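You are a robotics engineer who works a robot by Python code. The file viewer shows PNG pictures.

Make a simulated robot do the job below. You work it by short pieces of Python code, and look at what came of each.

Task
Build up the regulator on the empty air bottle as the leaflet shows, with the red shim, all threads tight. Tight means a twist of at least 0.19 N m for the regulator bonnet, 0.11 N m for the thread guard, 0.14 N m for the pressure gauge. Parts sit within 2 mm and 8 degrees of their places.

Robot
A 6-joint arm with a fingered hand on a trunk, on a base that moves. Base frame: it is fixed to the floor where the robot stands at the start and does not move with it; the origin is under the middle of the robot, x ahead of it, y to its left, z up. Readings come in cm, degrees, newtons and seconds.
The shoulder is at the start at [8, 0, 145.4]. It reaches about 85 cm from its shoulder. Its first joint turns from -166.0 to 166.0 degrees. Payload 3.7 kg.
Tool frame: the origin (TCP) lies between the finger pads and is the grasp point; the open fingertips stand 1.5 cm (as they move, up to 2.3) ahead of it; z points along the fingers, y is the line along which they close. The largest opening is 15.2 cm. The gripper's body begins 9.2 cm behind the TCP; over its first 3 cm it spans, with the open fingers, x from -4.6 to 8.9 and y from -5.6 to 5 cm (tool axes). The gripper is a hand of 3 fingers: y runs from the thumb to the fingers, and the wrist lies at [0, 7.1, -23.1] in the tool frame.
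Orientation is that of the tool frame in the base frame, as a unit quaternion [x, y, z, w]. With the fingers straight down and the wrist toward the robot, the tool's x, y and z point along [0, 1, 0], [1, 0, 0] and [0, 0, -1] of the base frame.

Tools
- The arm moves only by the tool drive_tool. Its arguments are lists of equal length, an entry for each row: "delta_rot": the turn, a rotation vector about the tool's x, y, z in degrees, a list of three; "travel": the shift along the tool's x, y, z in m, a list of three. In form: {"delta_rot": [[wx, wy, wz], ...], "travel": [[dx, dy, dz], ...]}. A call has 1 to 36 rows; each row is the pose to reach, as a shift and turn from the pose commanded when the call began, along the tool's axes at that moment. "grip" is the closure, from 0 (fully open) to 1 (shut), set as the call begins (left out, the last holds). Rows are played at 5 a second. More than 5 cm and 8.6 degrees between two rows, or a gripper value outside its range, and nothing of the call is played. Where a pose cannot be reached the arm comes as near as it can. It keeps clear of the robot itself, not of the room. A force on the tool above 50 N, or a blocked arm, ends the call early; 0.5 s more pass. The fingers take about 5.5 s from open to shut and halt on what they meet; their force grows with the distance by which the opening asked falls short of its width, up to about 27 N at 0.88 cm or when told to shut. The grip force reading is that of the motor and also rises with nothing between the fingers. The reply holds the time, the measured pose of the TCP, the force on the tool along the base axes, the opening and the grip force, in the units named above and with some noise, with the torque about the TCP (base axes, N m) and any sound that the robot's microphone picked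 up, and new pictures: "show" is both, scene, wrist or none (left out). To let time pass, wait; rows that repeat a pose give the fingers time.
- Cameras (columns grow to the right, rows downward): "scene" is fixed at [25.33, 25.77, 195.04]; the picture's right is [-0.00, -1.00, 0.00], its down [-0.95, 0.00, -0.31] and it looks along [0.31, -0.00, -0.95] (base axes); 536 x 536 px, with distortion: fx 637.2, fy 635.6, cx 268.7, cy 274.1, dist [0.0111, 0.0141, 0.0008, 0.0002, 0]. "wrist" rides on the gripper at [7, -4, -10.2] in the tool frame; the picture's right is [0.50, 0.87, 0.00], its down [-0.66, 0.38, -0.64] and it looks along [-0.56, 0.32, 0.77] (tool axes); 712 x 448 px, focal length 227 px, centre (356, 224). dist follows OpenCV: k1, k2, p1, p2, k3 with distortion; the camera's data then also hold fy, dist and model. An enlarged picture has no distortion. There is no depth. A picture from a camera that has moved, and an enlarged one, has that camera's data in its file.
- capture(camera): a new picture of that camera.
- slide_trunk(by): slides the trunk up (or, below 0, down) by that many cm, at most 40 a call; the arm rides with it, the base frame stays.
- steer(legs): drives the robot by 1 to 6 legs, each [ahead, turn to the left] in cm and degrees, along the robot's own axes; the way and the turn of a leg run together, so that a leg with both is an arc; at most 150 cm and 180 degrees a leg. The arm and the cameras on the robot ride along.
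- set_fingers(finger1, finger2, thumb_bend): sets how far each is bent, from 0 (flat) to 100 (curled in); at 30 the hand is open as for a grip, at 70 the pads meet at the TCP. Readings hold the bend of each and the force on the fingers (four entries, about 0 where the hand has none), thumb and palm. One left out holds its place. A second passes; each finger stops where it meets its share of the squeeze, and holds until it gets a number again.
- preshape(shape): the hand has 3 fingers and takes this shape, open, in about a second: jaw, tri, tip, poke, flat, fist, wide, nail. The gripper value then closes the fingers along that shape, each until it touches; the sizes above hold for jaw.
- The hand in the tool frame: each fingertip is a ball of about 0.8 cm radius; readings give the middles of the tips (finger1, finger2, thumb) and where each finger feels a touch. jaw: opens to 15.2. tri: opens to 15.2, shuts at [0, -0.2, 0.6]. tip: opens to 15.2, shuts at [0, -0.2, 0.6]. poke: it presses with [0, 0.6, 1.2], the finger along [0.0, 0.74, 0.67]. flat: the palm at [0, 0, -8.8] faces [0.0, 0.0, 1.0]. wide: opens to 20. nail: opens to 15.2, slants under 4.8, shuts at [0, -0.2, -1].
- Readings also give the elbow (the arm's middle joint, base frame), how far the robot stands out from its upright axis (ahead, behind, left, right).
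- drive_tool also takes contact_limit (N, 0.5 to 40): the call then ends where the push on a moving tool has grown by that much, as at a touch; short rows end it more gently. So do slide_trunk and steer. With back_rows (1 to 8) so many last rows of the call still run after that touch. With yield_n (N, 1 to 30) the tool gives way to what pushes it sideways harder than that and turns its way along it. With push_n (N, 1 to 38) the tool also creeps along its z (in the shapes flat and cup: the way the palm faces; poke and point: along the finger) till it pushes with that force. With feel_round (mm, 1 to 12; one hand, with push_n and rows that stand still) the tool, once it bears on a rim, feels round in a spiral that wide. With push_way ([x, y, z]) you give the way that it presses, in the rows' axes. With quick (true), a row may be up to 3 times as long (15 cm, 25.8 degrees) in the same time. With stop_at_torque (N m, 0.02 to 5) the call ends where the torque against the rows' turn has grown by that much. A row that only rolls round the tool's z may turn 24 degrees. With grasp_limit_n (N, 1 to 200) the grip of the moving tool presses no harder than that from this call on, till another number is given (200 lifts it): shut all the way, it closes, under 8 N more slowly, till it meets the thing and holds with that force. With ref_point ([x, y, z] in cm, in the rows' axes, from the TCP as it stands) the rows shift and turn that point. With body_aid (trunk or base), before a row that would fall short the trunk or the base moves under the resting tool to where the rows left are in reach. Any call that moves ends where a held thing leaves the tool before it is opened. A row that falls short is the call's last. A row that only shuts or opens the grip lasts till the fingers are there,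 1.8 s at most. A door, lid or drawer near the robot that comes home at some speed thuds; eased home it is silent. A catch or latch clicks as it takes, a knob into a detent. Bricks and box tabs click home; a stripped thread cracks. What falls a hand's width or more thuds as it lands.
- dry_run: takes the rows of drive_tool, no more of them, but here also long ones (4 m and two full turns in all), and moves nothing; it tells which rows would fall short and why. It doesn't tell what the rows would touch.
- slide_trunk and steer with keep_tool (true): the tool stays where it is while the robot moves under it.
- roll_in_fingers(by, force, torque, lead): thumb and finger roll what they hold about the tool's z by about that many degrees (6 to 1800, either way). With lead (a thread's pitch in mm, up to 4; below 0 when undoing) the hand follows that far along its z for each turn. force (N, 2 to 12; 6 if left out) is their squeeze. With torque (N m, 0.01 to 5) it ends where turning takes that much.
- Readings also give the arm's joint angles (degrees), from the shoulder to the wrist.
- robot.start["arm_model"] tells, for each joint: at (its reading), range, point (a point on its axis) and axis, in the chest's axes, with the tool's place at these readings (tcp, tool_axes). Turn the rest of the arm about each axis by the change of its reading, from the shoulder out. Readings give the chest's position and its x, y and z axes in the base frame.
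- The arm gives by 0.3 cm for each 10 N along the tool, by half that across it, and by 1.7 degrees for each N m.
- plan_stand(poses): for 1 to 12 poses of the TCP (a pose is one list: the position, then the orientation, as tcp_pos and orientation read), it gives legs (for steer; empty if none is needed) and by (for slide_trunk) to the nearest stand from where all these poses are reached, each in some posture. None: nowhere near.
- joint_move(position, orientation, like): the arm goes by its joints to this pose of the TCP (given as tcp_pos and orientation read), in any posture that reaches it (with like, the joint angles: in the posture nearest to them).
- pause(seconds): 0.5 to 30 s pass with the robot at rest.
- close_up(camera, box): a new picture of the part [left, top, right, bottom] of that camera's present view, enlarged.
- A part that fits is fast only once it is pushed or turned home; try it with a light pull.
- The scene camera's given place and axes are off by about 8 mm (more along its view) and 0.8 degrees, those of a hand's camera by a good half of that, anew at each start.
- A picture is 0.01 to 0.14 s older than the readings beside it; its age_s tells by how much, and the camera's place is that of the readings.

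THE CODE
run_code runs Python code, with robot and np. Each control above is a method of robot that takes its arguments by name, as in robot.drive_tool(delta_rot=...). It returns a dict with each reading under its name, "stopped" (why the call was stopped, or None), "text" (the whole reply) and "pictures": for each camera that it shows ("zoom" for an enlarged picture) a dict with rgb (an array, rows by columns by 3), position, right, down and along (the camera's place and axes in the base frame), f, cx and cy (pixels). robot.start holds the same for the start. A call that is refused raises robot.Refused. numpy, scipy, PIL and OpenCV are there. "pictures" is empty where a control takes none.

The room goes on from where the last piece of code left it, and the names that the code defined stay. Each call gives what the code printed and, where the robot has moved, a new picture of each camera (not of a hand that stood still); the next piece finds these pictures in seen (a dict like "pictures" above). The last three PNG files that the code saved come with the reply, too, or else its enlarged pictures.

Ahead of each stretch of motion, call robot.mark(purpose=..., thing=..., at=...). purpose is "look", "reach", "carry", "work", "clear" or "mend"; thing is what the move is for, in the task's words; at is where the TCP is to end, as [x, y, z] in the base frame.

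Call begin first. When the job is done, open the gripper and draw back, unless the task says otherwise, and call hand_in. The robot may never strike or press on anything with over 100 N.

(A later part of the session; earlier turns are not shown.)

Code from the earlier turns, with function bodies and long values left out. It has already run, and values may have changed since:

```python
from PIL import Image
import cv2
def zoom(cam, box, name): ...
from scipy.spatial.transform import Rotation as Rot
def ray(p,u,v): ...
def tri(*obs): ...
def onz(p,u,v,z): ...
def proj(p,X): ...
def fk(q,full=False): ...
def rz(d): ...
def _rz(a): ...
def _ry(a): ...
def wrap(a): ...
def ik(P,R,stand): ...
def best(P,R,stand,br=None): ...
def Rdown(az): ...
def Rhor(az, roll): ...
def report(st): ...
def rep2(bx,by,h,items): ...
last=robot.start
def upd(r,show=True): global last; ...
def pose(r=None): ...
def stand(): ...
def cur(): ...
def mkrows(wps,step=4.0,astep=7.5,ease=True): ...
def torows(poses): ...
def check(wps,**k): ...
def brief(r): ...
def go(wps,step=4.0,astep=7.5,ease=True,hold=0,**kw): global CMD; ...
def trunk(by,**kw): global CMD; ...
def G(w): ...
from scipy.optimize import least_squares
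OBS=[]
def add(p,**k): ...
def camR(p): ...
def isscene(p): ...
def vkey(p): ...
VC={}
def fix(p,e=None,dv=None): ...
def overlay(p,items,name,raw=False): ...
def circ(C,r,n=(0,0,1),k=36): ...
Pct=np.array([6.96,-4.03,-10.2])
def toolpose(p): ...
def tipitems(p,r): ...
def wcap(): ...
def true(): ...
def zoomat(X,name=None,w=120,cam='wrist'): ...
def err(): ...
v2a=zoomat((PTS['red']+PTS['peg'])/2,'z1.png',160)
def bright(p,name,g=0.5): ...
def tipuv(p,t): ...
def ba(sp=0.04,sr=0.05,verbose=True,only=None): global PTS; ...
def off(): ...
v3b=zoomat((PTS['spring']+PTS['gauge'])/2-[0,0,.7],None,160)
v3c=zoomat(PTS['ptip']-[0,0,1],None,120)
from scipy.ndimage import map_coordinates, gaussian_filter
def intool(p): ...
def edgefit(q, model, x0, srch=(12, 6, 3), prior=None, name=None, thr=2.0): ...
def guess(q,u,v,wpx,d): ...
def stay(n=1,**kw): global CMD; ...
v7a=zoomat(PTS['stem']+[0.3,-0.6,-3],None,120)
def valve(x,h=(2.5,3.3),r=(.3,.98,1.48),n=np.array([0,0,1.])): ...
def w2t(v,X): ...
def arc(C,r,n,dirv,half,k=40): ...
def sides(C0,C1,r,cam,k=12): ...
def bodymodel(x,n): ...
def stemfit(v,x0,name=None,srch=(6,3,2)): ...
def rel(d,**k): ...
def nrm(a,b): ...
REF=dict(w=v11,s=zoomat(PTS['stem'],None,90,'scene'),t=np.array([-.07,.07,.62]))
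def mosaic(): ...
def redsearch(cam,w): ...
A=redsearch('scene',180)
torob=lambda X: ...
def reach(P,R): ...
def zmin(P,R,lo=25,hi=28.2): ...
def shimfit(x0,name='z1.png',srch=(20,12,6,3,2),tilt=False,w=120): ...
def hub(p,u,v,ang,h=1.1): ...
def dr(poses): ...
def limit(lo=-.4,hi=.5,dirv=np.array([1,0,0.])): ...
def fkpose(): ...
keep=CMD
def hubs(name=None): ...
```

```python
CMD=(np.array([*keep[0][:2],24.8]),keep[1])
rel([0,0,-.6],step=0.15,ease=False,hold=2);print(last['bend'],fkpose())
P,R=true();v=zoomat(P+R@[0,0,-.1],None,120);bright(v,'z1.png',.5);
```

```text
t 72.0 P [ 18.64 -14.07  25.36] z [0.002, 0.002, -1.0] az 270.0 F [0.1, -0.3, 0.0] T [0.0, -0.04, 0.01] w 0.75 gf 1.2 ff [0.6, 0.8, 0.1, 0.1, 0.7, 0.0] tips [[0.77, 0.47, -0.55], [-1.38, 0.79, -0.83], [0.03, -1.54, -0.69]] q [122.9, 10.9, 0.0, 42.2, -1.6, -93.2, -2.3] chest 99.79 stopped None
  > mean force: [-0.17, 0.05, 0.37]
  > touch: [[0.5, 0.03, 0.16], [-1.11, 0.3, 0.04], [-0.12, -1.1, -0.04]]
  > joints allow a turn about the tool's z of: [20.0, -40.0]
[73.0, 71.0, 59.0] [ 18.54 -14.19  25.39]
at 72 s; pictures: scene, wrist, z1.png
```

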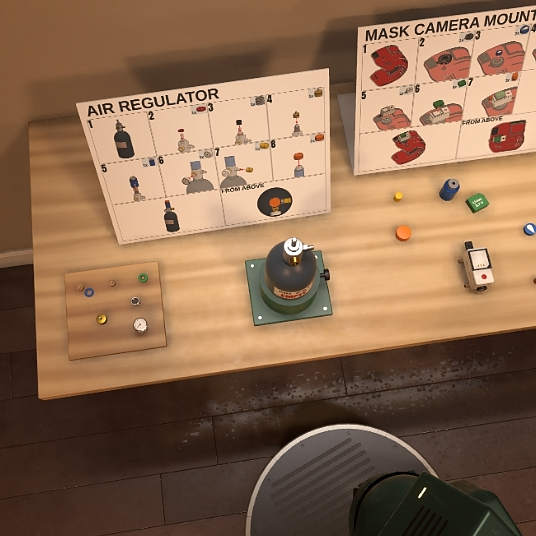

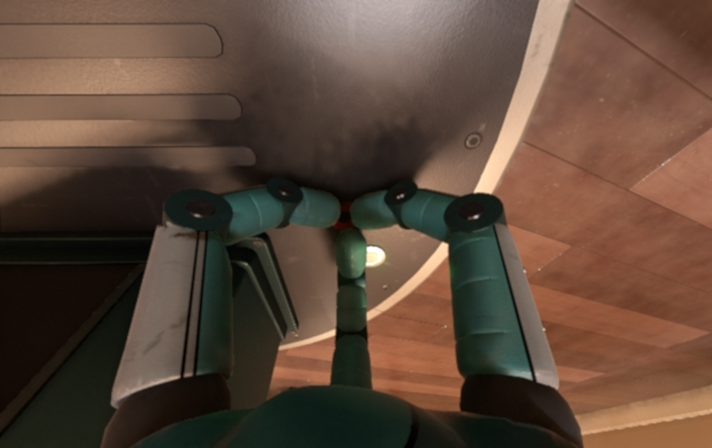

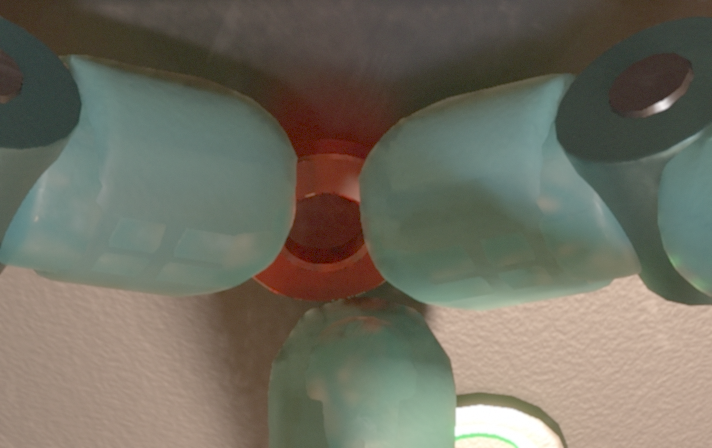

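```python
upd(robot.set_fingers(finger1=82,finger2=82,thumb_bend=90),False);brief(last)
upd(robot.pause(seconds=1.5),False);brief(last);print(last['bend'])
P,R=true();v=zoomat(P+R@[0,0,-.1],None,120);bright(v,'z1.png',.5);
```

```text
t 72.9 P [ 18.64 -14.06  25.35] z [0.002, 0.002, -1.0] az 270.0 F [-0.5, -0.8, -0.1] T [-0.02, 0.0, -0.02] w 0.7 gf 1.2 ff [0.8, 0.7, 0.0, 0.0, 0.9, 0.0] tips [[0.77, 0.47, -0.55], [-1.38, 0.79, -0.83], [-0.02, -1.66, -0.68]] q [122.9, 10.9, 0.0, 42.2, -1.6, -93.2, -2.3] chest 99.79 stopped None
  > mean force: [-0.07, -0.08, 0.48]
  > touch: [[0.51, -0.04, 0.22], [-1.05, 0.3, 0.0], [-0.09, -1.1, 0.14]]
t 74.4 P [ 18.64 -14.06  25.35] z [0.002, 0.002, -1.0] az 270.0 F [-0.1, -0.8, 0.0] T [-0.03, -0.02, 0.01] w 0.69 gf 1.3 ff [0.7, 0.8, 0.0, 0.1, 0.6, 0.0] tips [[0.77, 0.47, -0.55], [-1.38, 0.79, -0.83], [-0.02, -1.66, -0.68]] q [122.9, 10.9, 0.0, 42.2, -1.6, -93.2, -2.3] chest 99.79 stopped None
  > mean force: [0.07, -0.08, 0.13]
  > touch: [[0.48, 0.03, 0.18], [-1.02, 0.25, -0.05], [-0.09, -1.06, 0.18]]
[73.0, 71.0, 60.0]
at 74 s; pictures: scene, wrist, z1.png
```

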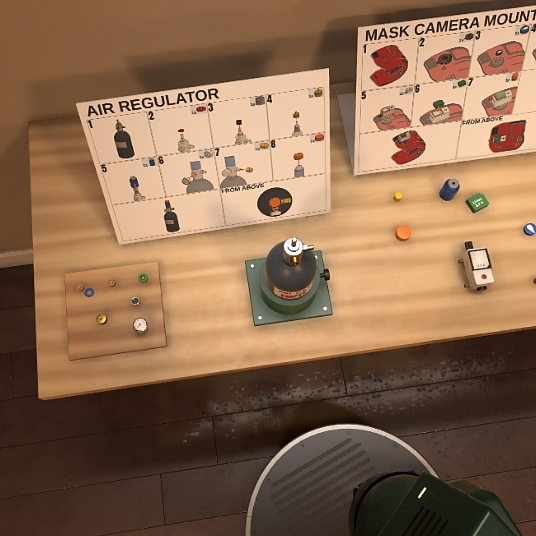

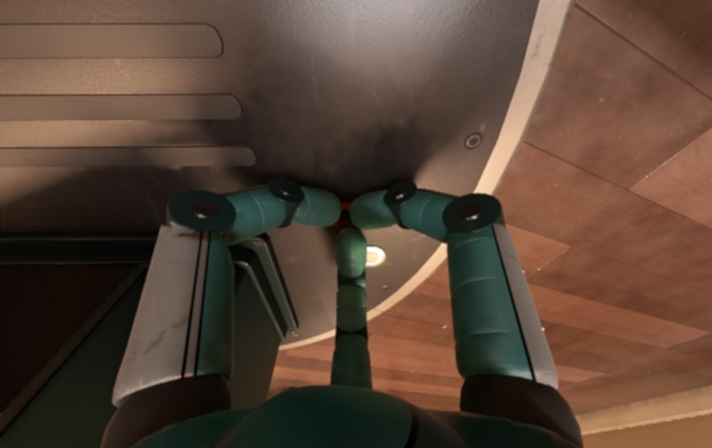

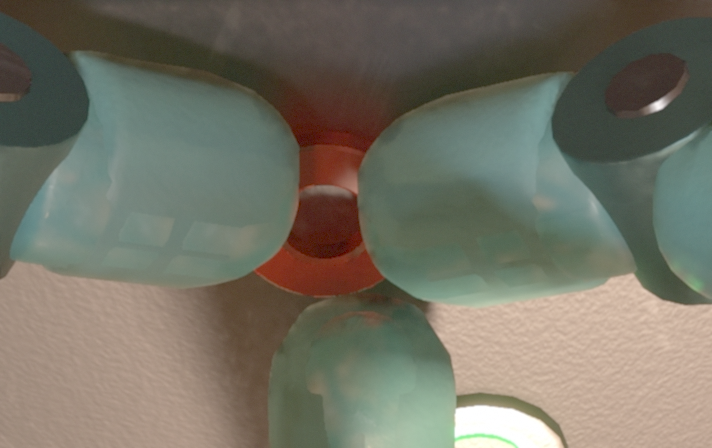

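```python
def redmask(p):
    im=cv2.GaussianBlur(p['rgb'],(0,0),1).astype(float);return (im[...,0]-im[...,1])/(im[...,0]+im[...,1]+8)
va=zoom('wrist',[300,186,390,243],'z1.png');bright(va,'z1.png',.45)
upd(robot.pause(seconds=3),False);brief(last)
vb2=zoom('wrist',[300,186,390,243],'z2.png');bright(vb2,'z2.png',.45)
q=intool(vb2)
def shimm(x):
    n=nrm(*x[3:]);return [arc(x[:3],.87,n,Pct,14,10),arc(x[:3]-n*.03,.9,n,-Pct,38,24),arc(x[:3]-n*.03,.44,n,Pct,35,14),arc(x[:3]-n*.27,.44,n,-Pct,35,14),arc(x[:3]-n*.27,.9,n,Pct,16,10)]
print(edgefit(q,shimm,[-.22,-.2,.03,0,0],srch=(6,3,2),name='z3.png',prior=np.array([.1,.1,.1,.1,.1])))
```

```text
t 77.4 P [ 18.64 -14.06  25.35] z [0.002, 0.002, -1.0] az 270.0 F [0.0, 0.1, -0.6] T [0.02, 0.01, 0.01] w 0.69 gf 0.8 ff [0.7, 0.7, 0.0, 0.0, 0.7, 0.0] tips [[0.77, 0.47, -0.55], [-1.38, 0.79, -0.83], [-0.02, -1.66, -0.68]] q [122.9, 10.9, 0.0, 42.2, -1.6, -93.2, -2.3] chest 99.79 stopped None
  > mean force: [-0.01, -0.02, -0.1]
  > touch: [[0.44, 0.06, 0.19], [-1.12, 0.31, 0.01], [-0.1, -1.13, 0.27]]
(array([-0.17, -0.26, -0.04,  0.05, -0.01]), 0.4581353710483413, 62)
at 77 s; pictures: scene, wrist, z1.png, z2.png, z3.png
```

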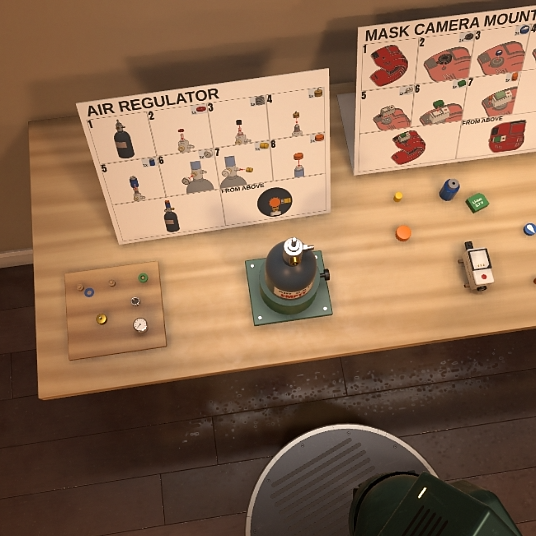

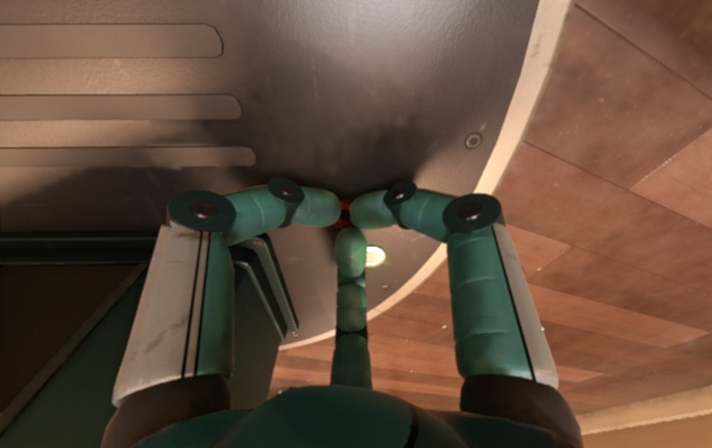

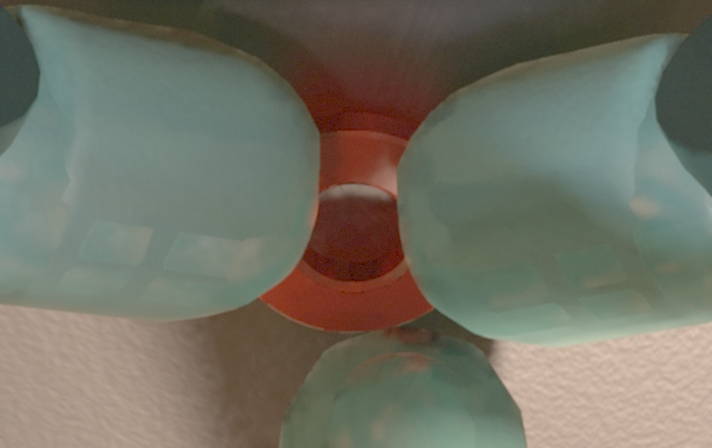

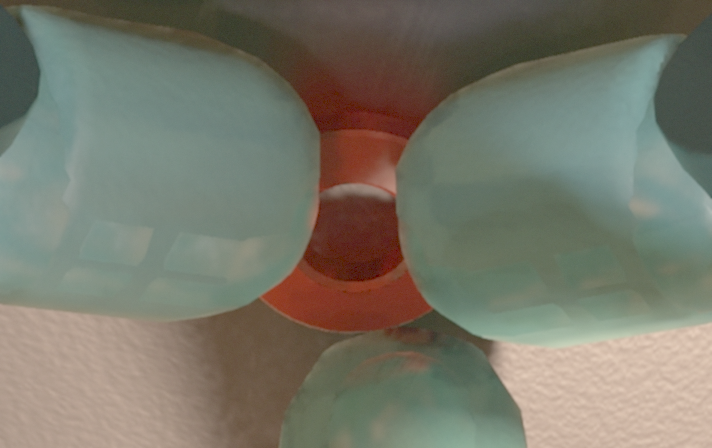

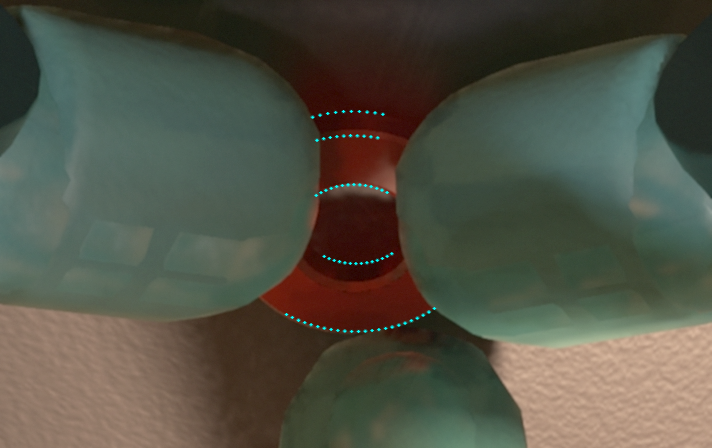

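```python
def edgepos(p,x0,x1,y0,y1):
    im=p['rgb'].astype(float);pr=(im[y0:y1,x0:x1,0]-im[y0:y1,x0:x1,1]).mean(1);g=np.abs(np.gradient(gaussian_filter(pr,1)));k=g.argmax();s=slice(max(k-3,0),k+4);return y0+(g[s]*np.arange(len(g))[s]).sum()/g[s].sum()
for b in ((330,370,320,342),(285,300,305,330),(410,422,305,330),(340,370,120,140),(340,370,174,194)): print(b,round(edgepos(va,*b),2),round(edgepos(vb2,*b),2))
CMDs=CMD;st=stand()
P1=np.array([18.5,-14.2,25.4+47.5]);st2=(*st[:3],147.3)
wC=[((20,-19,75),Rdown(262)),((25,-22,80),Rdown(228)),((33,-19,91),Rdown(205))]
wD=[((46,2,105),Rdown(212)),((57,17.5,107.5),Rdown(228)),((60.2,21.1,106.5),Rdown(232))]
CMD=(P1,Rdown(270));ps=mkrows(wC+wD,step=2.5,astep=5.5);print(len(ps),[int(best(p,R,st2,(1,1))[0]) for p,R in ps]);CMD=CMDs
```

```text
(330, 370, 320, 342) 331.11 331.16
(285, 300, 305, 330) 318.97 318.98
(410, 422, 305, 330) 317.98 318.05
(340, 370, 120, 140) 130.06 129.35
(340, 370, 174, 194) 182.87 183.93
37 [21, 20, 19, 17, 15, 14, 13, 13, 13, 10, 9, 8, 8, 9, 9, 9, 8, 8, 9, 9, 10, 10, 10, 11, 10, 9, 10, 11, 12, 12, 13, 13, 14, 15, 17, 19, 20]
at 77 s; pictures: none, as the robot has not moved
```

```python
robot.mark(purpose='carry',thing='red shim',at=[60.2,21.1,104])
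def held(f=0.3):
    ff=last['finger forces'];return (not last['stopped']) and min(ff[0],ff[1],ff[4])>f
trunk(40);assert held()
trunk(7.5);assert held()
go(wC,step=2.5,astep=5.5);assert held()
sh=np.array([-.23,-.23,0]);STEM=np.array([60.27,21.16,104.38])
wD[-1]=(STEM-Rdown(232)@sh+[0,0,1.9],Rdown(232))
go(wD,step=2.5,astep=5.5,hold=1);err();print(fkpose())
P,R=true();u1=zoomat(P+R@[0,0,2.2],None,130);bright(u1,'z1.png',.6);
```

```text
t 82.8 P [ 18.6  -14.05  65.42] z [0.002, 0.002, -1.0] az 270.0 F [0.1, -0.3, 0.0] T [0.02, 0.0, -0.02] w 0.7 gf 1.4 ff [1.1, 0.9, 0.0, 0.0, 0.8, 0.0] tips [[0.75, 0.54, -0.55], [-1.38, 0.79, -0.83], [-0.02, -1.66, -0.68]] q [122.9, 11.0, 0.0, 42.0, -1.6, -93.1, -2.3] chest 139.76 stopped None
  > touch: [[0.64, 0.05, 0.15], [-1.12, 0.31, 0.01], [-0.14, -1.11, 0.24]]
t 84.3 P [ 18.61 -14.1   72.71] z [0.002, 0.002, -1.0] az 270.0 F [-0.2, 0.2, 0.8] T [0.02, 0.03, 0.0] w 0.7 gf 1.1 ff [1.1, 0.8, 0.0, 0.0, 0.8, 0.0] tips [[0.75, 0.54, -0.55], [-1.38, 0.79, -0.83], [-0.02, -1.66, -0.68]] q [122.9, 11.1, 0.0, 41.5, -1.7, -92.7, -2.3] chest 147.42 stopped None
  > touch: [[0.51, 0.0, 0.17], [-1.02, 0.33, -0.06], [-0.04, -1.04, 0.15]]
t 87.8 P [ 32.95 -18.75  90.96] z [0.002, -0.001, -1.0] az 204.9 F [-0.3, -0.1, -0.3] T [-0.04, 0.02, 0.0] w 0.7 gf 1.5 ff [1.1, 0.8, 0.0, 0.0, 0.8, 0.0] tips [[0.75, 0.54, -0.55], [-1.38, 0.79, -0.83], [-0.02, -1.66, -0.68]] q [107.5, 0.2, 0.0, 99.2, 40.7, -105.0, 86.7] chest 147.42 stopped None
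  > touch: [[0.59, 0.01, 0.25], [-1.09, 0.33, 0.03], [-0.07, -1.14, 0.29]]
  > joints allow a turn about the tool's z of: [80.0, -10.0]
t 92.8 P [ 60.12  20.78 106.37] z [-0.001, 0.003, -1.0] az 232.1 F [-1.5, -0.1, 0.4] T [-0.01, 0.01, -0.01] w 0.7 gf 1.1 ff [0.9, 0.9, 0.0, 0.0, 0.8, 0.1] tips [[0.75, 0.54, -0.55], [-1.38, 0.79, -0.83], [-0.02, -1.66, -0.68]] q [18.1, 18.2, 0.0, 110.1, 24.7, -95.0, 149.5] chest 147.42 stopped None
  > touch: [[0.59, 0.02, 0.25], [-1.09, 0.24, 0.03], [-0.05, -1.09, 0.19]]
  > joints allow a turn about the tool's z of: [20.0, -40.0]
true [ 60.23  20.76 106.47] z [0.0001, 0.0025, -1.0] ('minus cmd', array([-0.08, -0.08,  0.19]), array([ 0.14, -0.01,  0.21]))
[ 60.23  20.75 106.53]
at 93 s; pictures: scene, wrist, z1.png
```

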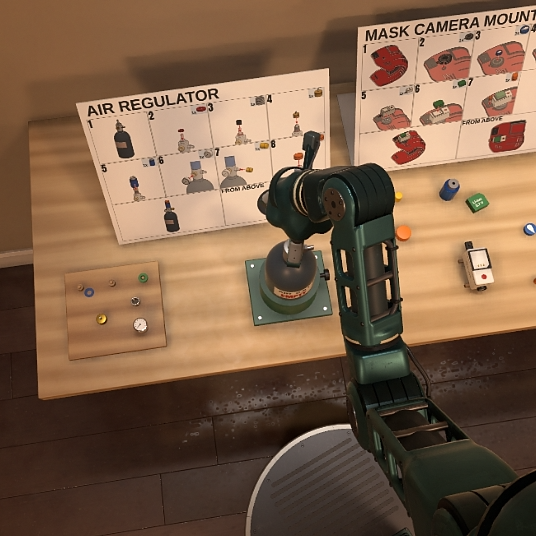

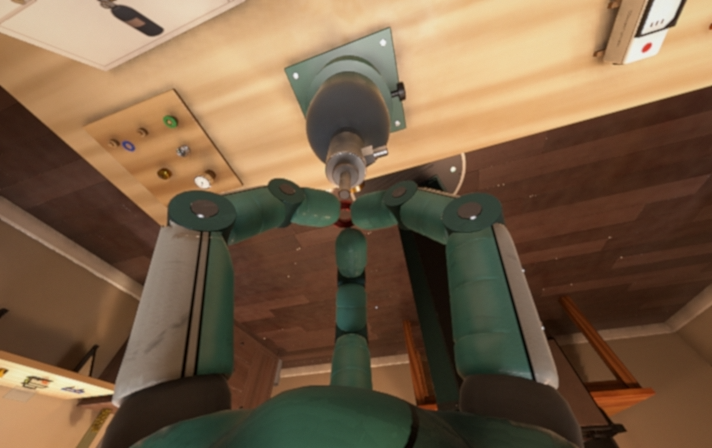

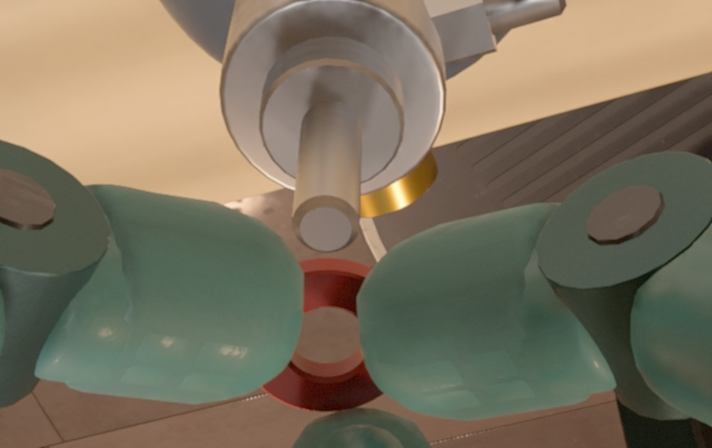

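```python
def Kof(p): return np.array([[p['f'],0,p['cx']],[0,p['f'],p['cy']],[0,0,1.]])
def inside(q,X,m=22):
    if (X-q['position'])@q['along']<=0: return False
    u,v=proj(q,X);return m<u<q['rgb'].shape[1]-m and m<v<q['rgb'].shape[0]-m
def prep(im): 
    g=np.log(im.astype(np.float32)+8);return cv2.GaussianBlur(g,(0,0),1.0)-cv2.GaussianBlur(g,(0,0),6)
def track(qr,X,qn,h=18,S=30):
    u0=proj(qn,X);g=np.stack(np.meshgrid(np.arange(-h,h+1),np.arange(-h,h+1)),-1).reshape(-1,2)+u0
    d=qn['along']+np.outer((g[:,0]-qn['cx'])/qn['f'],qn['right'])+np.outer((g[:,1]-qn['cy'])/qn['f'],qn['down'])
    Y=qn['position']+d*((X[2]-qn['position'][2])/d[:,2])[:,None];m=proj(qr,Y).reshape(2*h+1,2*h+1,2).astype(np.float32)
    T=cv2.remap(prep(qr['rgb']),m[...,0],m[...,1],cv2.INTER_CUBIC)
    I=cv2.getRectSubPix(prep(qn['rgb']),(2*(h+S)+1,)*2,(float(u0[0]),float(u0[1])))
    c=cv2.matchTemplate(I,T,cv2.TM_CCOEFF_NORMED);j,i=np.unravel_index(c.argmax(),c.shape)
    if not(0<i<2*S and 0<j<2*S): return None,0
    sub=lambda a,b,cc:(a-cc)/(2*(a-2*b+cc))
    return u0+[i-S+sub(*c[j,i-1:i+2]),j-S+sub(*c[j-1:j+2,i])],c[j,i]
def locate(pics,LM,verbose=False,minc=.6):
    dv=np.zeros(6)
    for S in (28,6):
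        ob=[]
        for n,(qr,X) in LM.items():
            for p in pics:
                qn=fix(p,None,dv)
                if inside(qn,X):
                    uv,c=track(qr,X,qn,S=S)
                    if c>minc: ob.append((n,p,X,uv,c))
                    break
        f=lambda d:np.r_[np.ravel([(proj(fix(p,None,d),X)-uv)/.3 for n,p,X,uv,c in ob]),d/[.15,.15,.15,.15,.15,.15]]
        s=least_squares(f,dv,loss='soft_l1',f_scale=2);s=least_squares(f,s.x,loss='cauchy',f_scale=2.5);dv=s.x
    sd=np.sqrt(np.diag(np.linalg.inv(s.jac.T@s.jac)))
    if verbose: print([(o[0],round(float(o[4]),2),(e*.3).round(1).tolist()) for o,e in zip(ob,s.fun[:-6].reshape(-1,2))])
    q=fix(pics[0],None,dv);qt=intool(pics[0]);R=camR(q)@camR(qt).T;P=q['position']-R@qt['position']
    print('located',P,'n',len(ob),'dv',dv,'sd',np.round(sd[:3],3).tolist(),'res',round(float(np.median(np.abs(s.fun[:-6])))*.3,2))
    return P,R,dv
LM={}
for n,p,uv in OBS:
    if vkey(p)==vkey(v7a) and n!='spring':
        q=fix(p,None,VC[vkey(p)]);o,d=ray(q,*uv);LM[n]=(q,o+d*((PTS[n]-o)@d))
def shots(): return [zoomat(PTS['stem']+[0.3,-0.6,-2.6],None,140)]+mosaic()
pics=shots();Pn,Rn,dvn=locate(pics,LM,True)
# one more landmark on the right: the red button of the other device
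qq=fix(pics[3],None,dvn);m=redmask(pics[3])>.5;n_,l_,st_,c_=cv2.connectedComponentsWithStats(m.astype(np.uint8));c_=c_[1+st_[1:,4].argmax()]
Xb=tri((qq,*c_),(fix(A[-1][0]),*A[-1][1]));print('button',Xb);o,d=ray(qq,*c_);LM['btn']=(qq,o+d*((Xb[0]-o)@d))
Pr,Rr,dvr=locate([REF['w']]+REF['m'],{k:v for k,v in LM.items() if k!='stem'},True)
print('stem in tool at REF',Rr.T@(LM['stem'][1]-Pr),'felt (-.09,.09,~.65)')
print('stem in tool now',Rn.T@(LM['stem'][1]-Pn))
vs=zoom('wrist',[300,186,390,243],'z2.png');print(edgefit(intool(vs),shimm,[-.3,-.21,.12,0,0],srch=(6,3,2),name='z2.png',prior=np.array([.03,.03,.05,.1,.1])))
```

```text
[('stem', 0.76, [-0.3, -0.5]), ('hex1', 0.8, [-0.1, 0.9]), ('hex2', 0.89, [0.7, 1.3]), ('hex0', 0.99, [0.1, -0.2]), ('sfl', 0.99, [-0.0, -0.1]), ('sfr', 0.99, [-0.1, -0.0]), ('snr', 0.99, [-0.1, -0.2]), ('gauge', 0.98, [0.1, 0.0]), ('ptip', 0.95, [-0.3, 0.2]), ('blue', 0.99, [0.1, -0.0]), ('peg', 0.98, [0.0, 0.1]), ('red', 0.99, [0.1, -0.1]), ('green', 0.99, [0.0, -0.0])]
located [ 60.1   20.7  106.46] n 13 dv [-0.13 -0.06 -0.01  0.01 -0.02 -0.01] sd [0.011, 0.005, 0.011] res 0.1
button (array([ 61.59, -15.09,  82.51]), [0.02, 0.02])
[('hex1', 0.9, [0.0, 2.0]), ('hex0', 0.99, [-0.0, -0.2]), ('sfl', 0.99, [0.1, -0.1]), ('sfr', 0.99, [-0.1, 0.1]), ('gauge', 0.98, [0.1, -0.0]), ('ptip', 0.94, [-0.6, 0.2]), ('blue', 0.99, [0.2, -0.2]), ('peg', 0.99, [-0.1, 0.1]), ('red', 0.99, [0.1, -0.0]), ('green', 0.99, [0.1, -0.1]), ('btn', 1.0, [-0.0, -0.1])]
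located [ 60.23  21.15 105.01] n 11 dv [-0.09 -0.05  0.   -0.1   0.01 -0.06] sd [0.009, 0.004, 0.005] res 0.09
stem in tool at REF [0.01 0.08 0.63] felt (-.09,.09,~.65)
stem in tool now [-0.17 -0.35  2.08]
(array([-0.26, -0.22,  0.09,  0.09,  0.01]), 0.42362940139968364, 70)
at 93 s; pictures: z2.png
```

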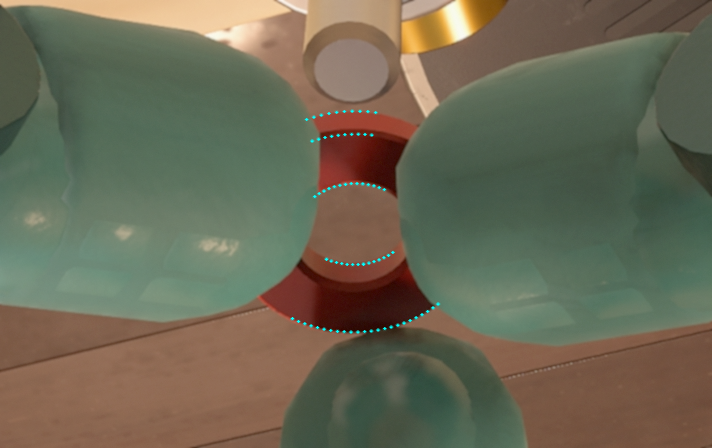

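```python
STEM=LM['stem'][1].copy();print(STEM)
def where(verbose=False):
    global Pn,Rn,pics,dvn
    pics=shots();Pn,Rn,dvn=locate(pics,{k:v for k,v in LM.items() if k not in SKIP},verbose)
    if CMD is not None: print(' minus cmd',Pn-CMD[0],np.degrees(Rot.from_matrix(Rn@CMD[1].T).as_rotvec()))
    return Pn,Rn
SKIP={'stem','hex1','hex2'}
def align(a,b):
    a=a/np.linalg.norm(a);b=b/np.linalg.norm(b);c=np.cross(a,b);s=np.linalg.norm(c)
    return np.eye(3) if s<1e-9 else Rot.from_rotvec(c/s*np.arctan2(s,a@b)).as_matrix()
hole=np.array([-.275,-.215,.38]) # lower mouth of the hole, tool frame
dR=align(Rn@nrm(.08,-.015),np.array([0,0,1.]));Rt=dR@Rn
Pt=STEM+[0,0,.3]-Rt@hole
wps=[(CMD[0]+Pt-Pn,dR@CMD[1])];check(wps,step=.4,astep=2)
go(wps,step=.4,astep=2,hold=1);where();print('hole minus stem',Pn+Rn@hole-STEM)
vs=zoom('wrist',[300,176,390,233],'z1.png');bright(vs,'z1.png',.6);
```

```text
[ 60.19  21.09 104.38]
6 rows; margins [21, 22, 23, 24, 24, 24]
every row is in reach
fingertips at the last pose, as now bent (base frame): [[60.6, 20.0, 105.7], [58.7, 21.2, 105.8], [61.3, 22.2, 105.7]]
t 94.2 P [ 60.32  20.81 105.12] z [0.077, -0.039, -0.996] az 232.3 F [-0.5, 0.2, -0.1] T [0.02, 0.05, -0.02] w 0.7 gf 1.4 ff [0.9, 0.8, 0.0, 0.1, 0.8, 0.1] tips [[0.75, 0.54, -0.55], [-1.38, 0.79, -0.83], [-0.02, -1.66, -0.68]] q [15.8, 15.0, 0.0, 111.4, 20.5, -90.0, 147.1] chest 147.42 stopped None
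  > touch: [[0.59, -0.02, 0.22], [-1.07, 0.28, 0.01], [-0.06, -1.11, 0.24]]
  > joints allow a turn about the tool's z of: [20.0, -50.0]
located [ 60.24  20.84 105.19] n 9 dv [ 0.1  -0.    0.05  0.08  0.01  0.02] sd [0.01, 0.006, 0.005] res 0.04
 minus cmd [-0.22 -0.06  0.29] [ 0.09 -0.28  0.3 ]
hole minus stem [-0.01  0.07  0.41]
at 94 s; pictures: scene, wrist, z1.png
```

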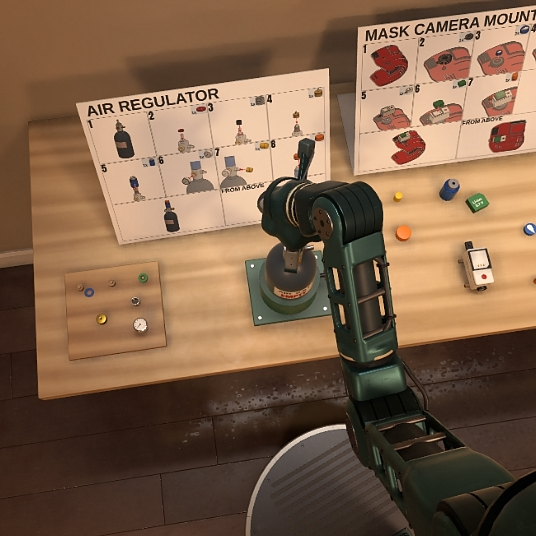

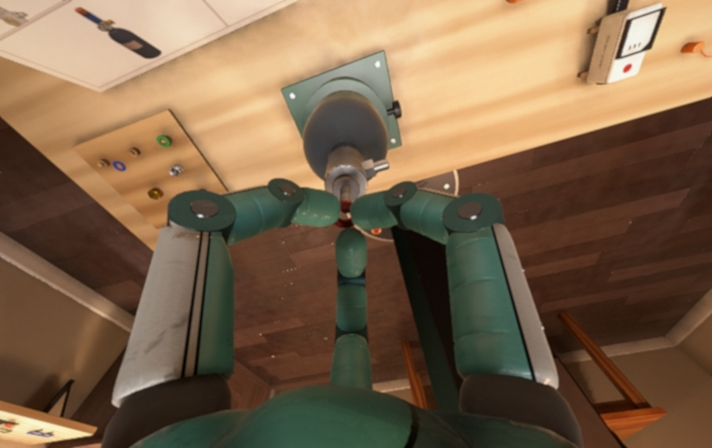

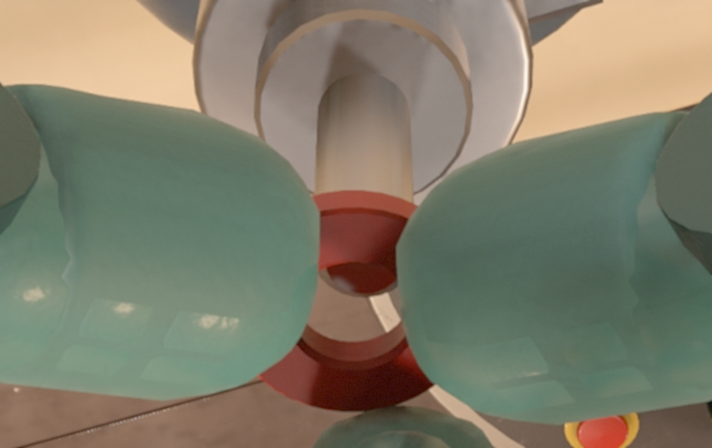

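```python
def nudge(d,**k): return go([(CMD[0]+np.array(d,float),CMD[1])],ease=False,**k)
nudge([.01,-.07,-.35],step=.12,contact_limit=1.2);where();print('hole minus stem',Pn+Rn@hole-STEM)
vs=zoom('wrist',[300,176,390,233],'z1.png');bright(vs,'z1.png',.6);
```

```text
t 95.1 P [ 60.34  20.77 104.72] z [0.077, -0.039, -0.996] az 232.2 F [-0.1, -0.2, 0.6] T [0.04, 0.03, 0.0] w 0.7 gf 1.9 ff [0.9, 0.9, 0.1, 0.0, 0.8, 0.0] tips [[0.75, 0.54, -0.55], [-1.38, 0.79, -0.83], [-0.02, -1.66, -0.68]] q [16.0, 14.8, 0.0, 110.9, 20.6, -89.3, 146.8] chest 147.42 stopped None
  > touch: [[0.64, -0.01, 0.22], [-1.13, 0.27, -0.02], [-0.09, -1.17, 0.2]]
  > joints allow a turn about the tool's z of: [20.0, -50.0]
located [ 60.27  20.78 104.84] n 9 dv [ 0.03 -0.1  -0.04  0.04  0.02 -0.04] sd [0.01, 0.006, 0.005] res 0.03
 minus cmd [-0.19 -0.05  0.29] [-0.01 -0.32  0.26]
hole minus stem [0.03 0.02 0.06]
at 95 s; pictures: scene, wrist, z1.png
```

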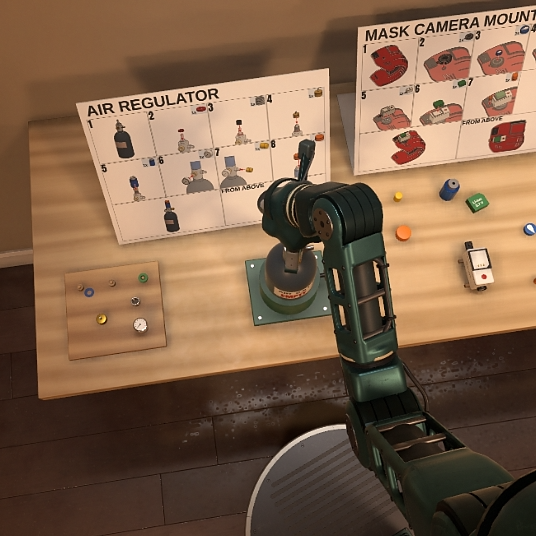

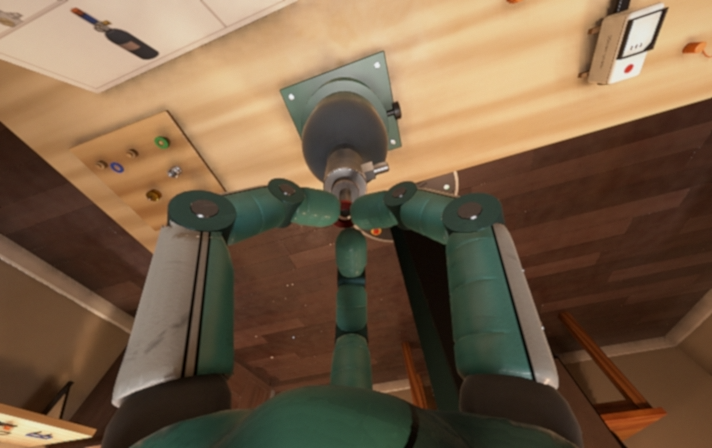

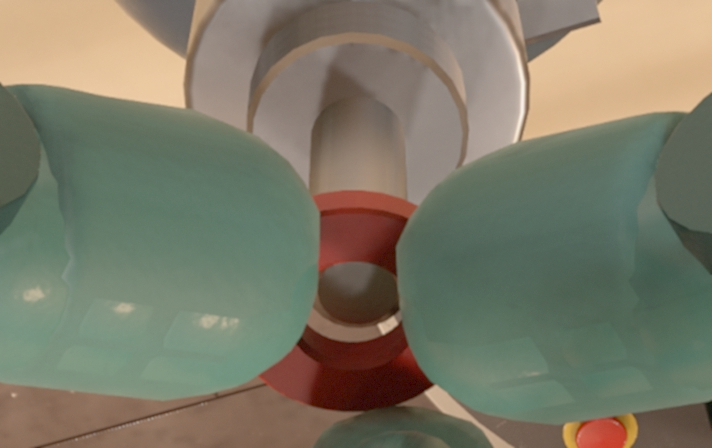

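```python
keep=CMD
go([(CMD[0]+[-.035,-.012,-.06],CMD[1]),(CMD[0]+[-.04,-.012,-.36],CMD[1])],ease=False,step=.065,contact_limit=1.2);where();print('hole minus stem',Pn+Rn@hole-STEM)
vs=zoom('wrist',[300,176,390,233],'z1.png');bright(vs,'z1.png',.6);
```

```text
t 96.5 P [ 60.3   20.99 104.42] z [0.077, -0.039, -0.996] az 232.2 F [-0.5, 0.5, -0.4] T [0.02, 0.01, -0.03] w 0.7 gf 1.3 ff [1.1, 0.8, 0.0, 0.0, 0.6, 0.0] tips [[0.75, 0.54, -0.55], [-1.38, 0.79, -0.83], [-0.02, -1.66, -0.68]] q [15.8, 14.4, 0.0, 110.6, 20.5, -88.7, 146.7] chest 147.42 stopped None
  > touch: [[0.58, 0.03, 0.15], [-0.99, 0.25, 0.01], [-0.08, -1.09, 0.16]]
  > joints allow a turn about the tool's z of: [20.0, -50.0]
located [ 60.2   20.81 104.48] n 9 dv [-0.08  0.02 -0.    0.09 -0.02  0.03] sd [0.01, 0.006, 0.005] res 0.05
 minus cmd [-0.22 -0.01  0.29] [-0.01 -0.29  0.26]
hole minus stem [-0.05  0.05 -0.3 ]
at 97 s; pictures: scene, wrist, z1.png
```

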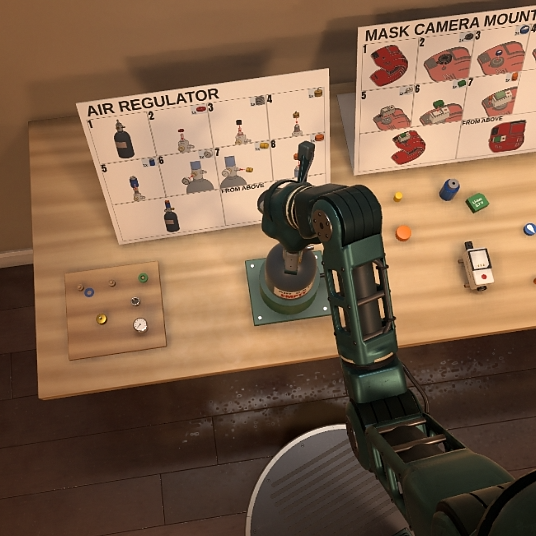

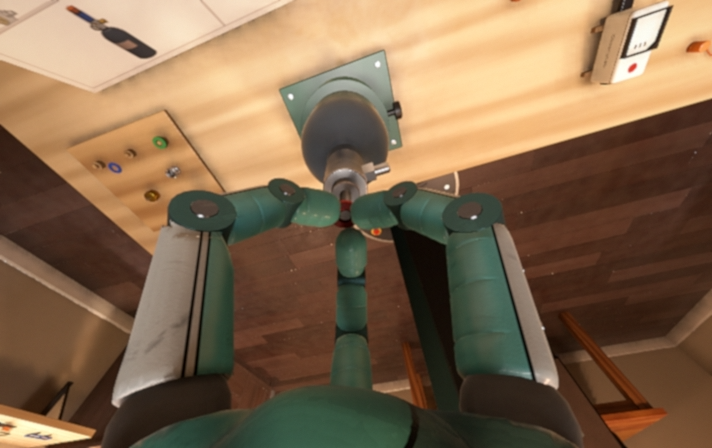

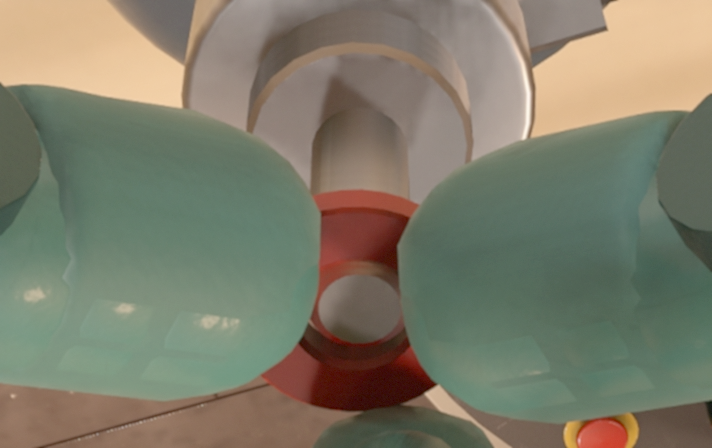

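```python
keep=CMD
go([(CMD[0]+[.04,-.04,-.2],CMD[1]),(CMD[0]+[.05,-.05,-2.0],CMD[1])],ease=False,step=.11,contact_limit=1.5);where();print('hole minus stem',Pn+Rn@hole-STEM)
vs=zoom('wrist',[285,170,405,246],'z1.png');bright(vs,'z1.png',.6);
```

```text
t 100.3 P [ 60.43  20.76 102.72] z [0.077, -0.039, -0.996] az 232.2 F [-0.1, 0.4, -0.3] T [0.05, 0.02, 0.0] w 0.69 gf 1.7 ff [0.7, 1.0, 0.0, 0.0, 0.9, 0.1] tips [[0.81, 0.5, -0.6], [-1.38, 0.79, -0.83], [-0.02, -1.66, -0.68]] q [16.1, 13.3, 0.0, 108.4, 20.7, -85.6, 145.3] chest 147.42 stopped stopped in row 17: the force on the tool changed by as much as was asked; the commanded pose now lies on the row's line, as far along as the tool got
  > touch: [[0.48, -0.06, 0.22], [-1.13, 0.22, 0.08], [-0.2, -1.11, 0.2]]
  > joints allow a turn about the tool's z of: [20.0, -50.0]
  > stopped in row 17: the force on the tool changed by as much as was asked; the commanded pose now lies on the row's line, as far along as the tool got
located [ 60.26  20.7  102.84] n 9 dv [-0.1   0.08  0.02  0.06 -0.07 -0.04] sd [0.009, 0.005, 0.005] res 0.07
hole minus stem [ 0.02 -0.06 -1.94]
at 100 s; pictures: scene, wrist, z1.png
```

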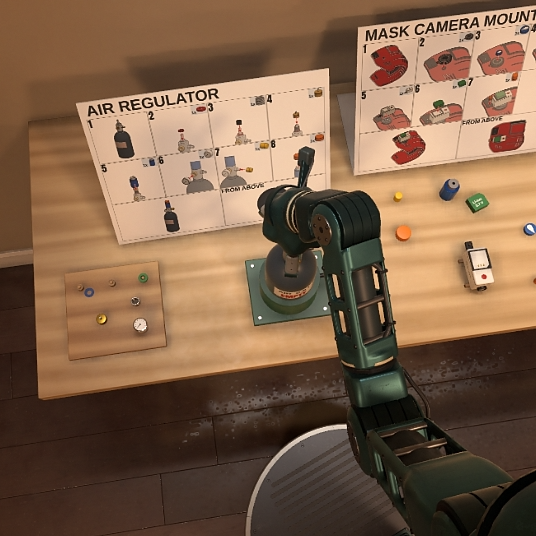

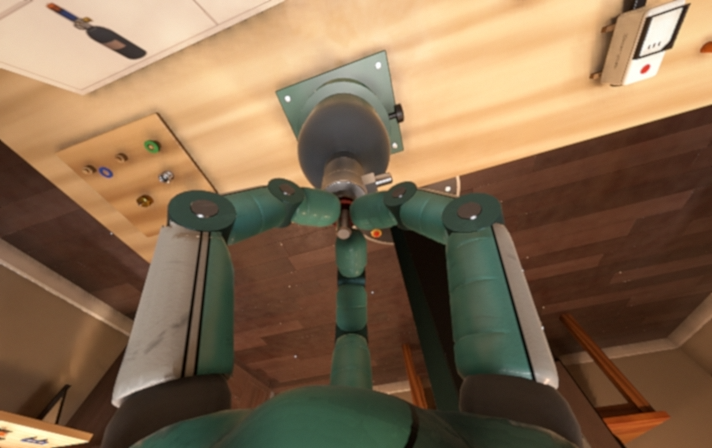

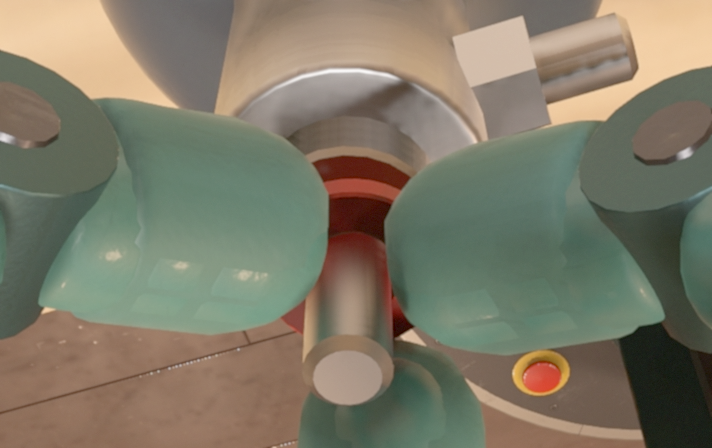

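```python
CMD=(keep[0]+[.048,-.048,-1.64],keep[1])
nudge([-.01,.04,-.36],step=.18)
robot.mark(purpose='clear',thing='red shim',at=[60,22,107.5])
stay(1,grip=G(2.8))
go([(CMD[0]+[0,0,3],CMD[1]),(np.array([60,22,107.5]),Rdown(234))],step=1.5)
where()
vs=zoomat(STEM+[0,0,-2],None,110);bright(vs,'z1.png',.6)
q=fix(vs,None,dvn);print('shim top',edgefit(q,lambda z:[arc([*STEM[:2],z[0]],.88,[0,0,1],[1,-.2,0],130)],[102.28],srch=(6,3),name='z1.png'))
q=fix(v3c,None,VC[vkey(v3c)]);pt=PTS['ptip']
print(pt,edgefit(q,lambda z:[circ([*pt[:2],z[0]],z[1]),arc([*pt[:2],z[2]],z[1],[0,0,1],[1,0,0],70)],[80.1,.93,78.8],srch=(10,6,3),name='z2.png'))
q=fix(v3b,None,VC[vkey(v3b)]);pt=PTS['spring'];pg=PTS['gauge']
overlay(bright(v3b,'z3.png',.7),[circ(pt,.75),circ([*pt[:2],78.85],.75),circ(pg,1.3),circ(pg-[0,0,1.2],1.3),circ([*pg[:2],78.75],.9),circ([*pg[:2],80.15],.9)],'z3.png')
```

```text
t 101.2 P [ 60.37  20.83 102.46] z [0.077, -0.039, -0.996] az 232.2 F [0.0, 0.2, 0.5] T [-0.01, -0.02, 0.05] w 0.69 gf 0.9 ff [0.8, 0.9, 0.0, 0.1, 0.9, 0.0] tips [[0.81, 0.5, -0.6], [-1.38, 0.79, -0.83], [-0.02, -1.66, -0.68]] q [16.0, 13.1, 0.0, 107.9, 20.7, -85.0, 145.1] chest 147.42 stopped None
  > touch: [[0.46, 0.09, 0.19], [-1.06, 0.3, 0.08], [-0.13, -1.08, 0.24]]
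  > joints allow a turn about the tool's z of: [20.0, -60.0]
t 102.5 P [ 60.37  20.83 102.46] z [0.077, -0.039, -0.996] az 232.2 F [-0.6, 0.4, -0.4] T [0.03, 0.05, -0.03] w 2.82 gf 0.0 ff [0.0, 0.1, 0.0, 0.1, 0.0, 0.0] tips [[2.0, 1.13, -0.9], [-2.05, 1.11, -0.95], [0.05, -2.29, -1.09]] q [16.0, 13.1, 0.0, 107.9, 20.7, -85.0, 145.1] chest 147.42 stopped None
  > mean force: [0.03, -0.26, -0.26]
  > joints allow a turn about the tool's z of: [20.0, -60.0]
t 104.0 P [ 59.93  21.95 107.79] z [0.01, -0.001, -1.0] az 234.0 F [-0.1, -0.5, -0.1] T [0.02, 0.0, 0.02] w 2.86 gf 0.1 ff [0.0, 0.1, 0.0, 0.0, 0.0, 0.0] tips [[2.0, 1.13, -0.9], [-2.05, 1.11, -0.95], [-0.04, -2.18, -0.97]] q [16.3, 19.5, 0.0, 111.5, 24.5, -97.2, 150.4] chest 147.42 stopped None
  > joints allow a turn about the tool's z of: [20.0, -40.0]
located [ 59.87  21.92 107.85] n 11 dv [ 0.03 -0.04  0.02 -0.05  0.01 -0.07] sd [0.011, 0.007, 0.006] res 0.12
 minus cmd [-0.13 -0.08  0.35] [-0.01 -0.51 -0.04]
shim top (array([102.17]), 1.1073773374032054, 40)
[53.31 55.85 80.88] (array([80.06,  0.9 , 78.89]), 0.25119328318128986, 76)
at 104 s; pictures: scene, wrist, z1.png, z2.png, z3.png
```

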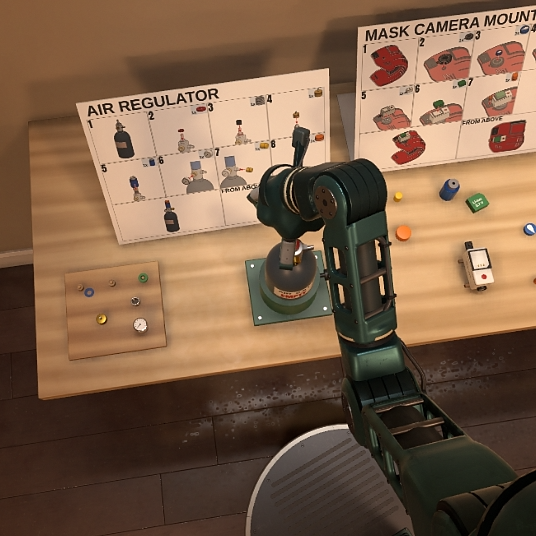

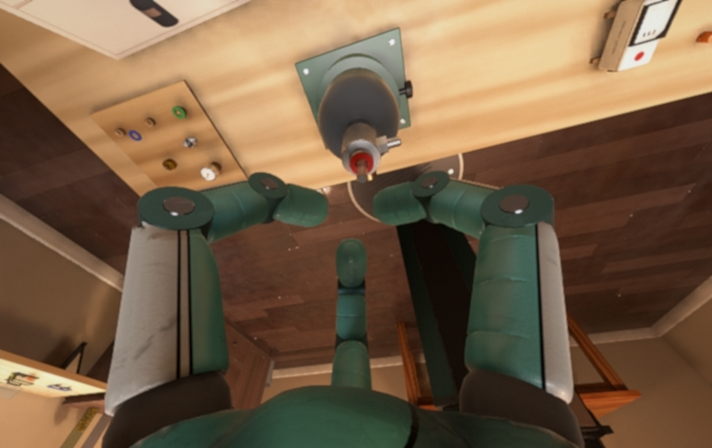

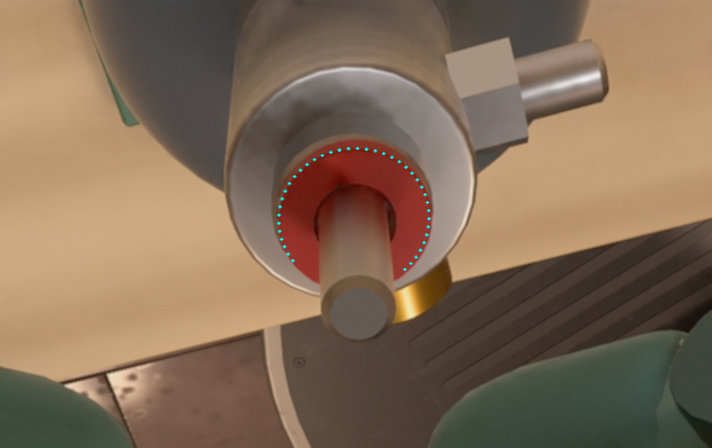

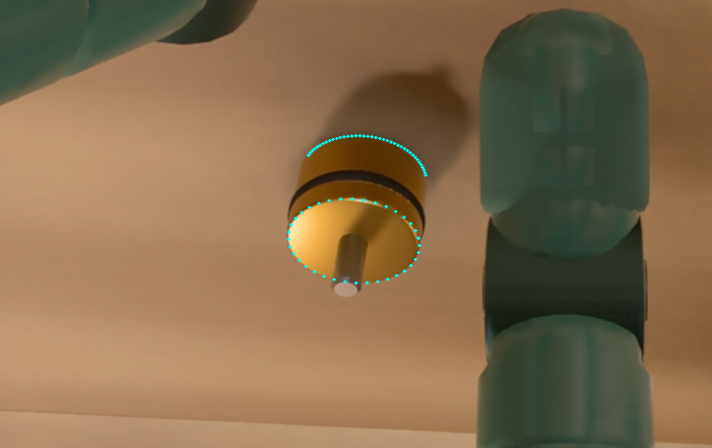

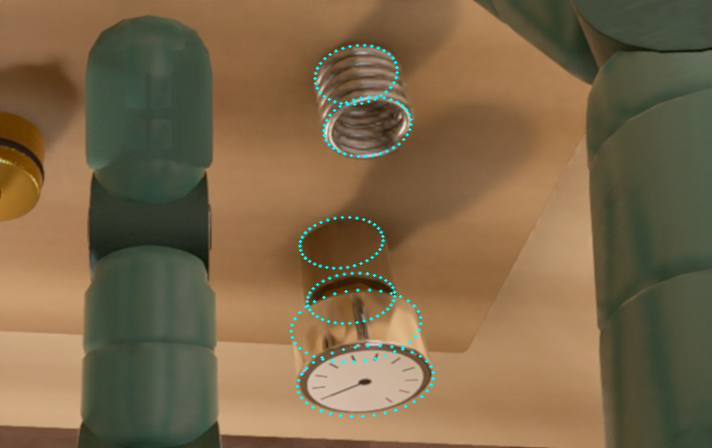

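```python
SP=PTS['spring'];robot.mark(purpose='reach',thing='spring',at=[56.7,49.8,78.9])
wps=[((SP[0]+.1,SP[1],109.5),Rdown(317))];check(wps)
print(best([*SP[:2],78.8],Rdown(317),(*stand()[:3],120),(1,1)))
assert dr(mkrows(wps)).startswith('every')
go(wps,grip=G(2.5));trunk(-27.3);err()
e1=zoomat(SP,None,130);overlay(bright(e1,'z1.png',.7),[circ(SP,.75),circ([*SP[:2],78.85],.75)],'z1.png')
def where2(names,LMx,verbose=True,w=130):
    global Pn,Rn,pics,dvn
    W=fix(wcap());pics=[zoomat(PTS[n],None,w) for n in names if inside(W,PTS[n],8)];Pn,Rn,dvn=locate(pics,{n:LMx[n] for n in names},verbose)
    if CMD is not None: print(' minus cmd',Pn-CMD[0],np.degrees(Rot.from_matrix(Rn@CMD[1].T).as_rotvec()))
LT={}
for n,p,uv in OBS:
    if vkey(p)==vkey(v2a):
        q=fix(p,None,VC[vkey(p)]);o,d=ray(q,*uv);LT[n]=(q,o+d*((PTS[n]-o)@d))
where2(['red','blue','peg','green','gauge','sfl','snl'],LT)
```

```text
13 rows; margins [17, 16, 15, 14, 13, 13, 12, 11, 11, 10, 11, 12, 12]
every row is in reach
fingertips at the last pose, as now bent (base frame): [[58.9, 50.5, 110.8], [56.1, 47.6, 110.9], [55.1, 51.3, 110.9]]
(np.float64(17.909107384398666), array([-11.7 ,  54.65,   0.  ,  40.25,  40.17, -97.09,  89.2 ]), (1, 1))
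t 107.1 P [ 56.69  49.9  110.02] z [0.0, 0.004, -1.0] az 317.1 F [0.5, 0.5, 0.7] T [-0.02, 0.0, 0.02] w 2.42 gf 0.1 ff [0.0, 0.0, 0.0, 0.0, 0.0, 0.0] tips [[1.75, 1.0, -1.03], [-1.86, 1.03, -1.02], [-0.04, -2.09, -1.04]] q [-11.6, 55.1, 0.0, 47.5, 41.3, -103.0, 93.9] chest 147.42 stopped None
  > joints allow a turn about the tool's z of: [80.0, -20.0]
t 111.0 P [56.79 49.77 82.69] z [0.001, 0.007, -1.0] az 317.0 F [-0.5, -0.4, -1.3] T [-0.01, -0.01, 0.01] w 2.42 gf 0.2 ff [0.0, 0.0, 0.0, 0.1, 0.0, 0.1] tips [[1.75, 1.0, -1.03], [-1.86, 1.03, -1.02], [-0.04, -2.09, -1.04]] q [-11.5, 54.9, 0.0, 48.0, 41.4, -103.1, 94.1] chest 119.93 stopped None
true [56.78 49.86 82.83] z [-0.0005, 0.0058, -1.0] ('minus cmd', array([-0.03,  0.07,  0.63]), array([0.33, 0.03, 0.19]))
[('red', 0.67, [-0.2, -0.2]), ('gauge', 0.91, [0.4, 0.2]), ('sfl', 0.8, [-0.1, 0.3]), ('snl', 0.87, [-0.1, -0.2])]
located [56.68 49.74 82.75] n 4 dv [-0.12 -0.1  -0.09 -0.09  0.04  0.2 ] sd [0.012, 0.005, 0.011] res 0.18
 minus cmd [-0.13 -0.06  0.55] [0.24 0.07 0.39]
at 111 s; pictures: scene, wrist, z1.png
```

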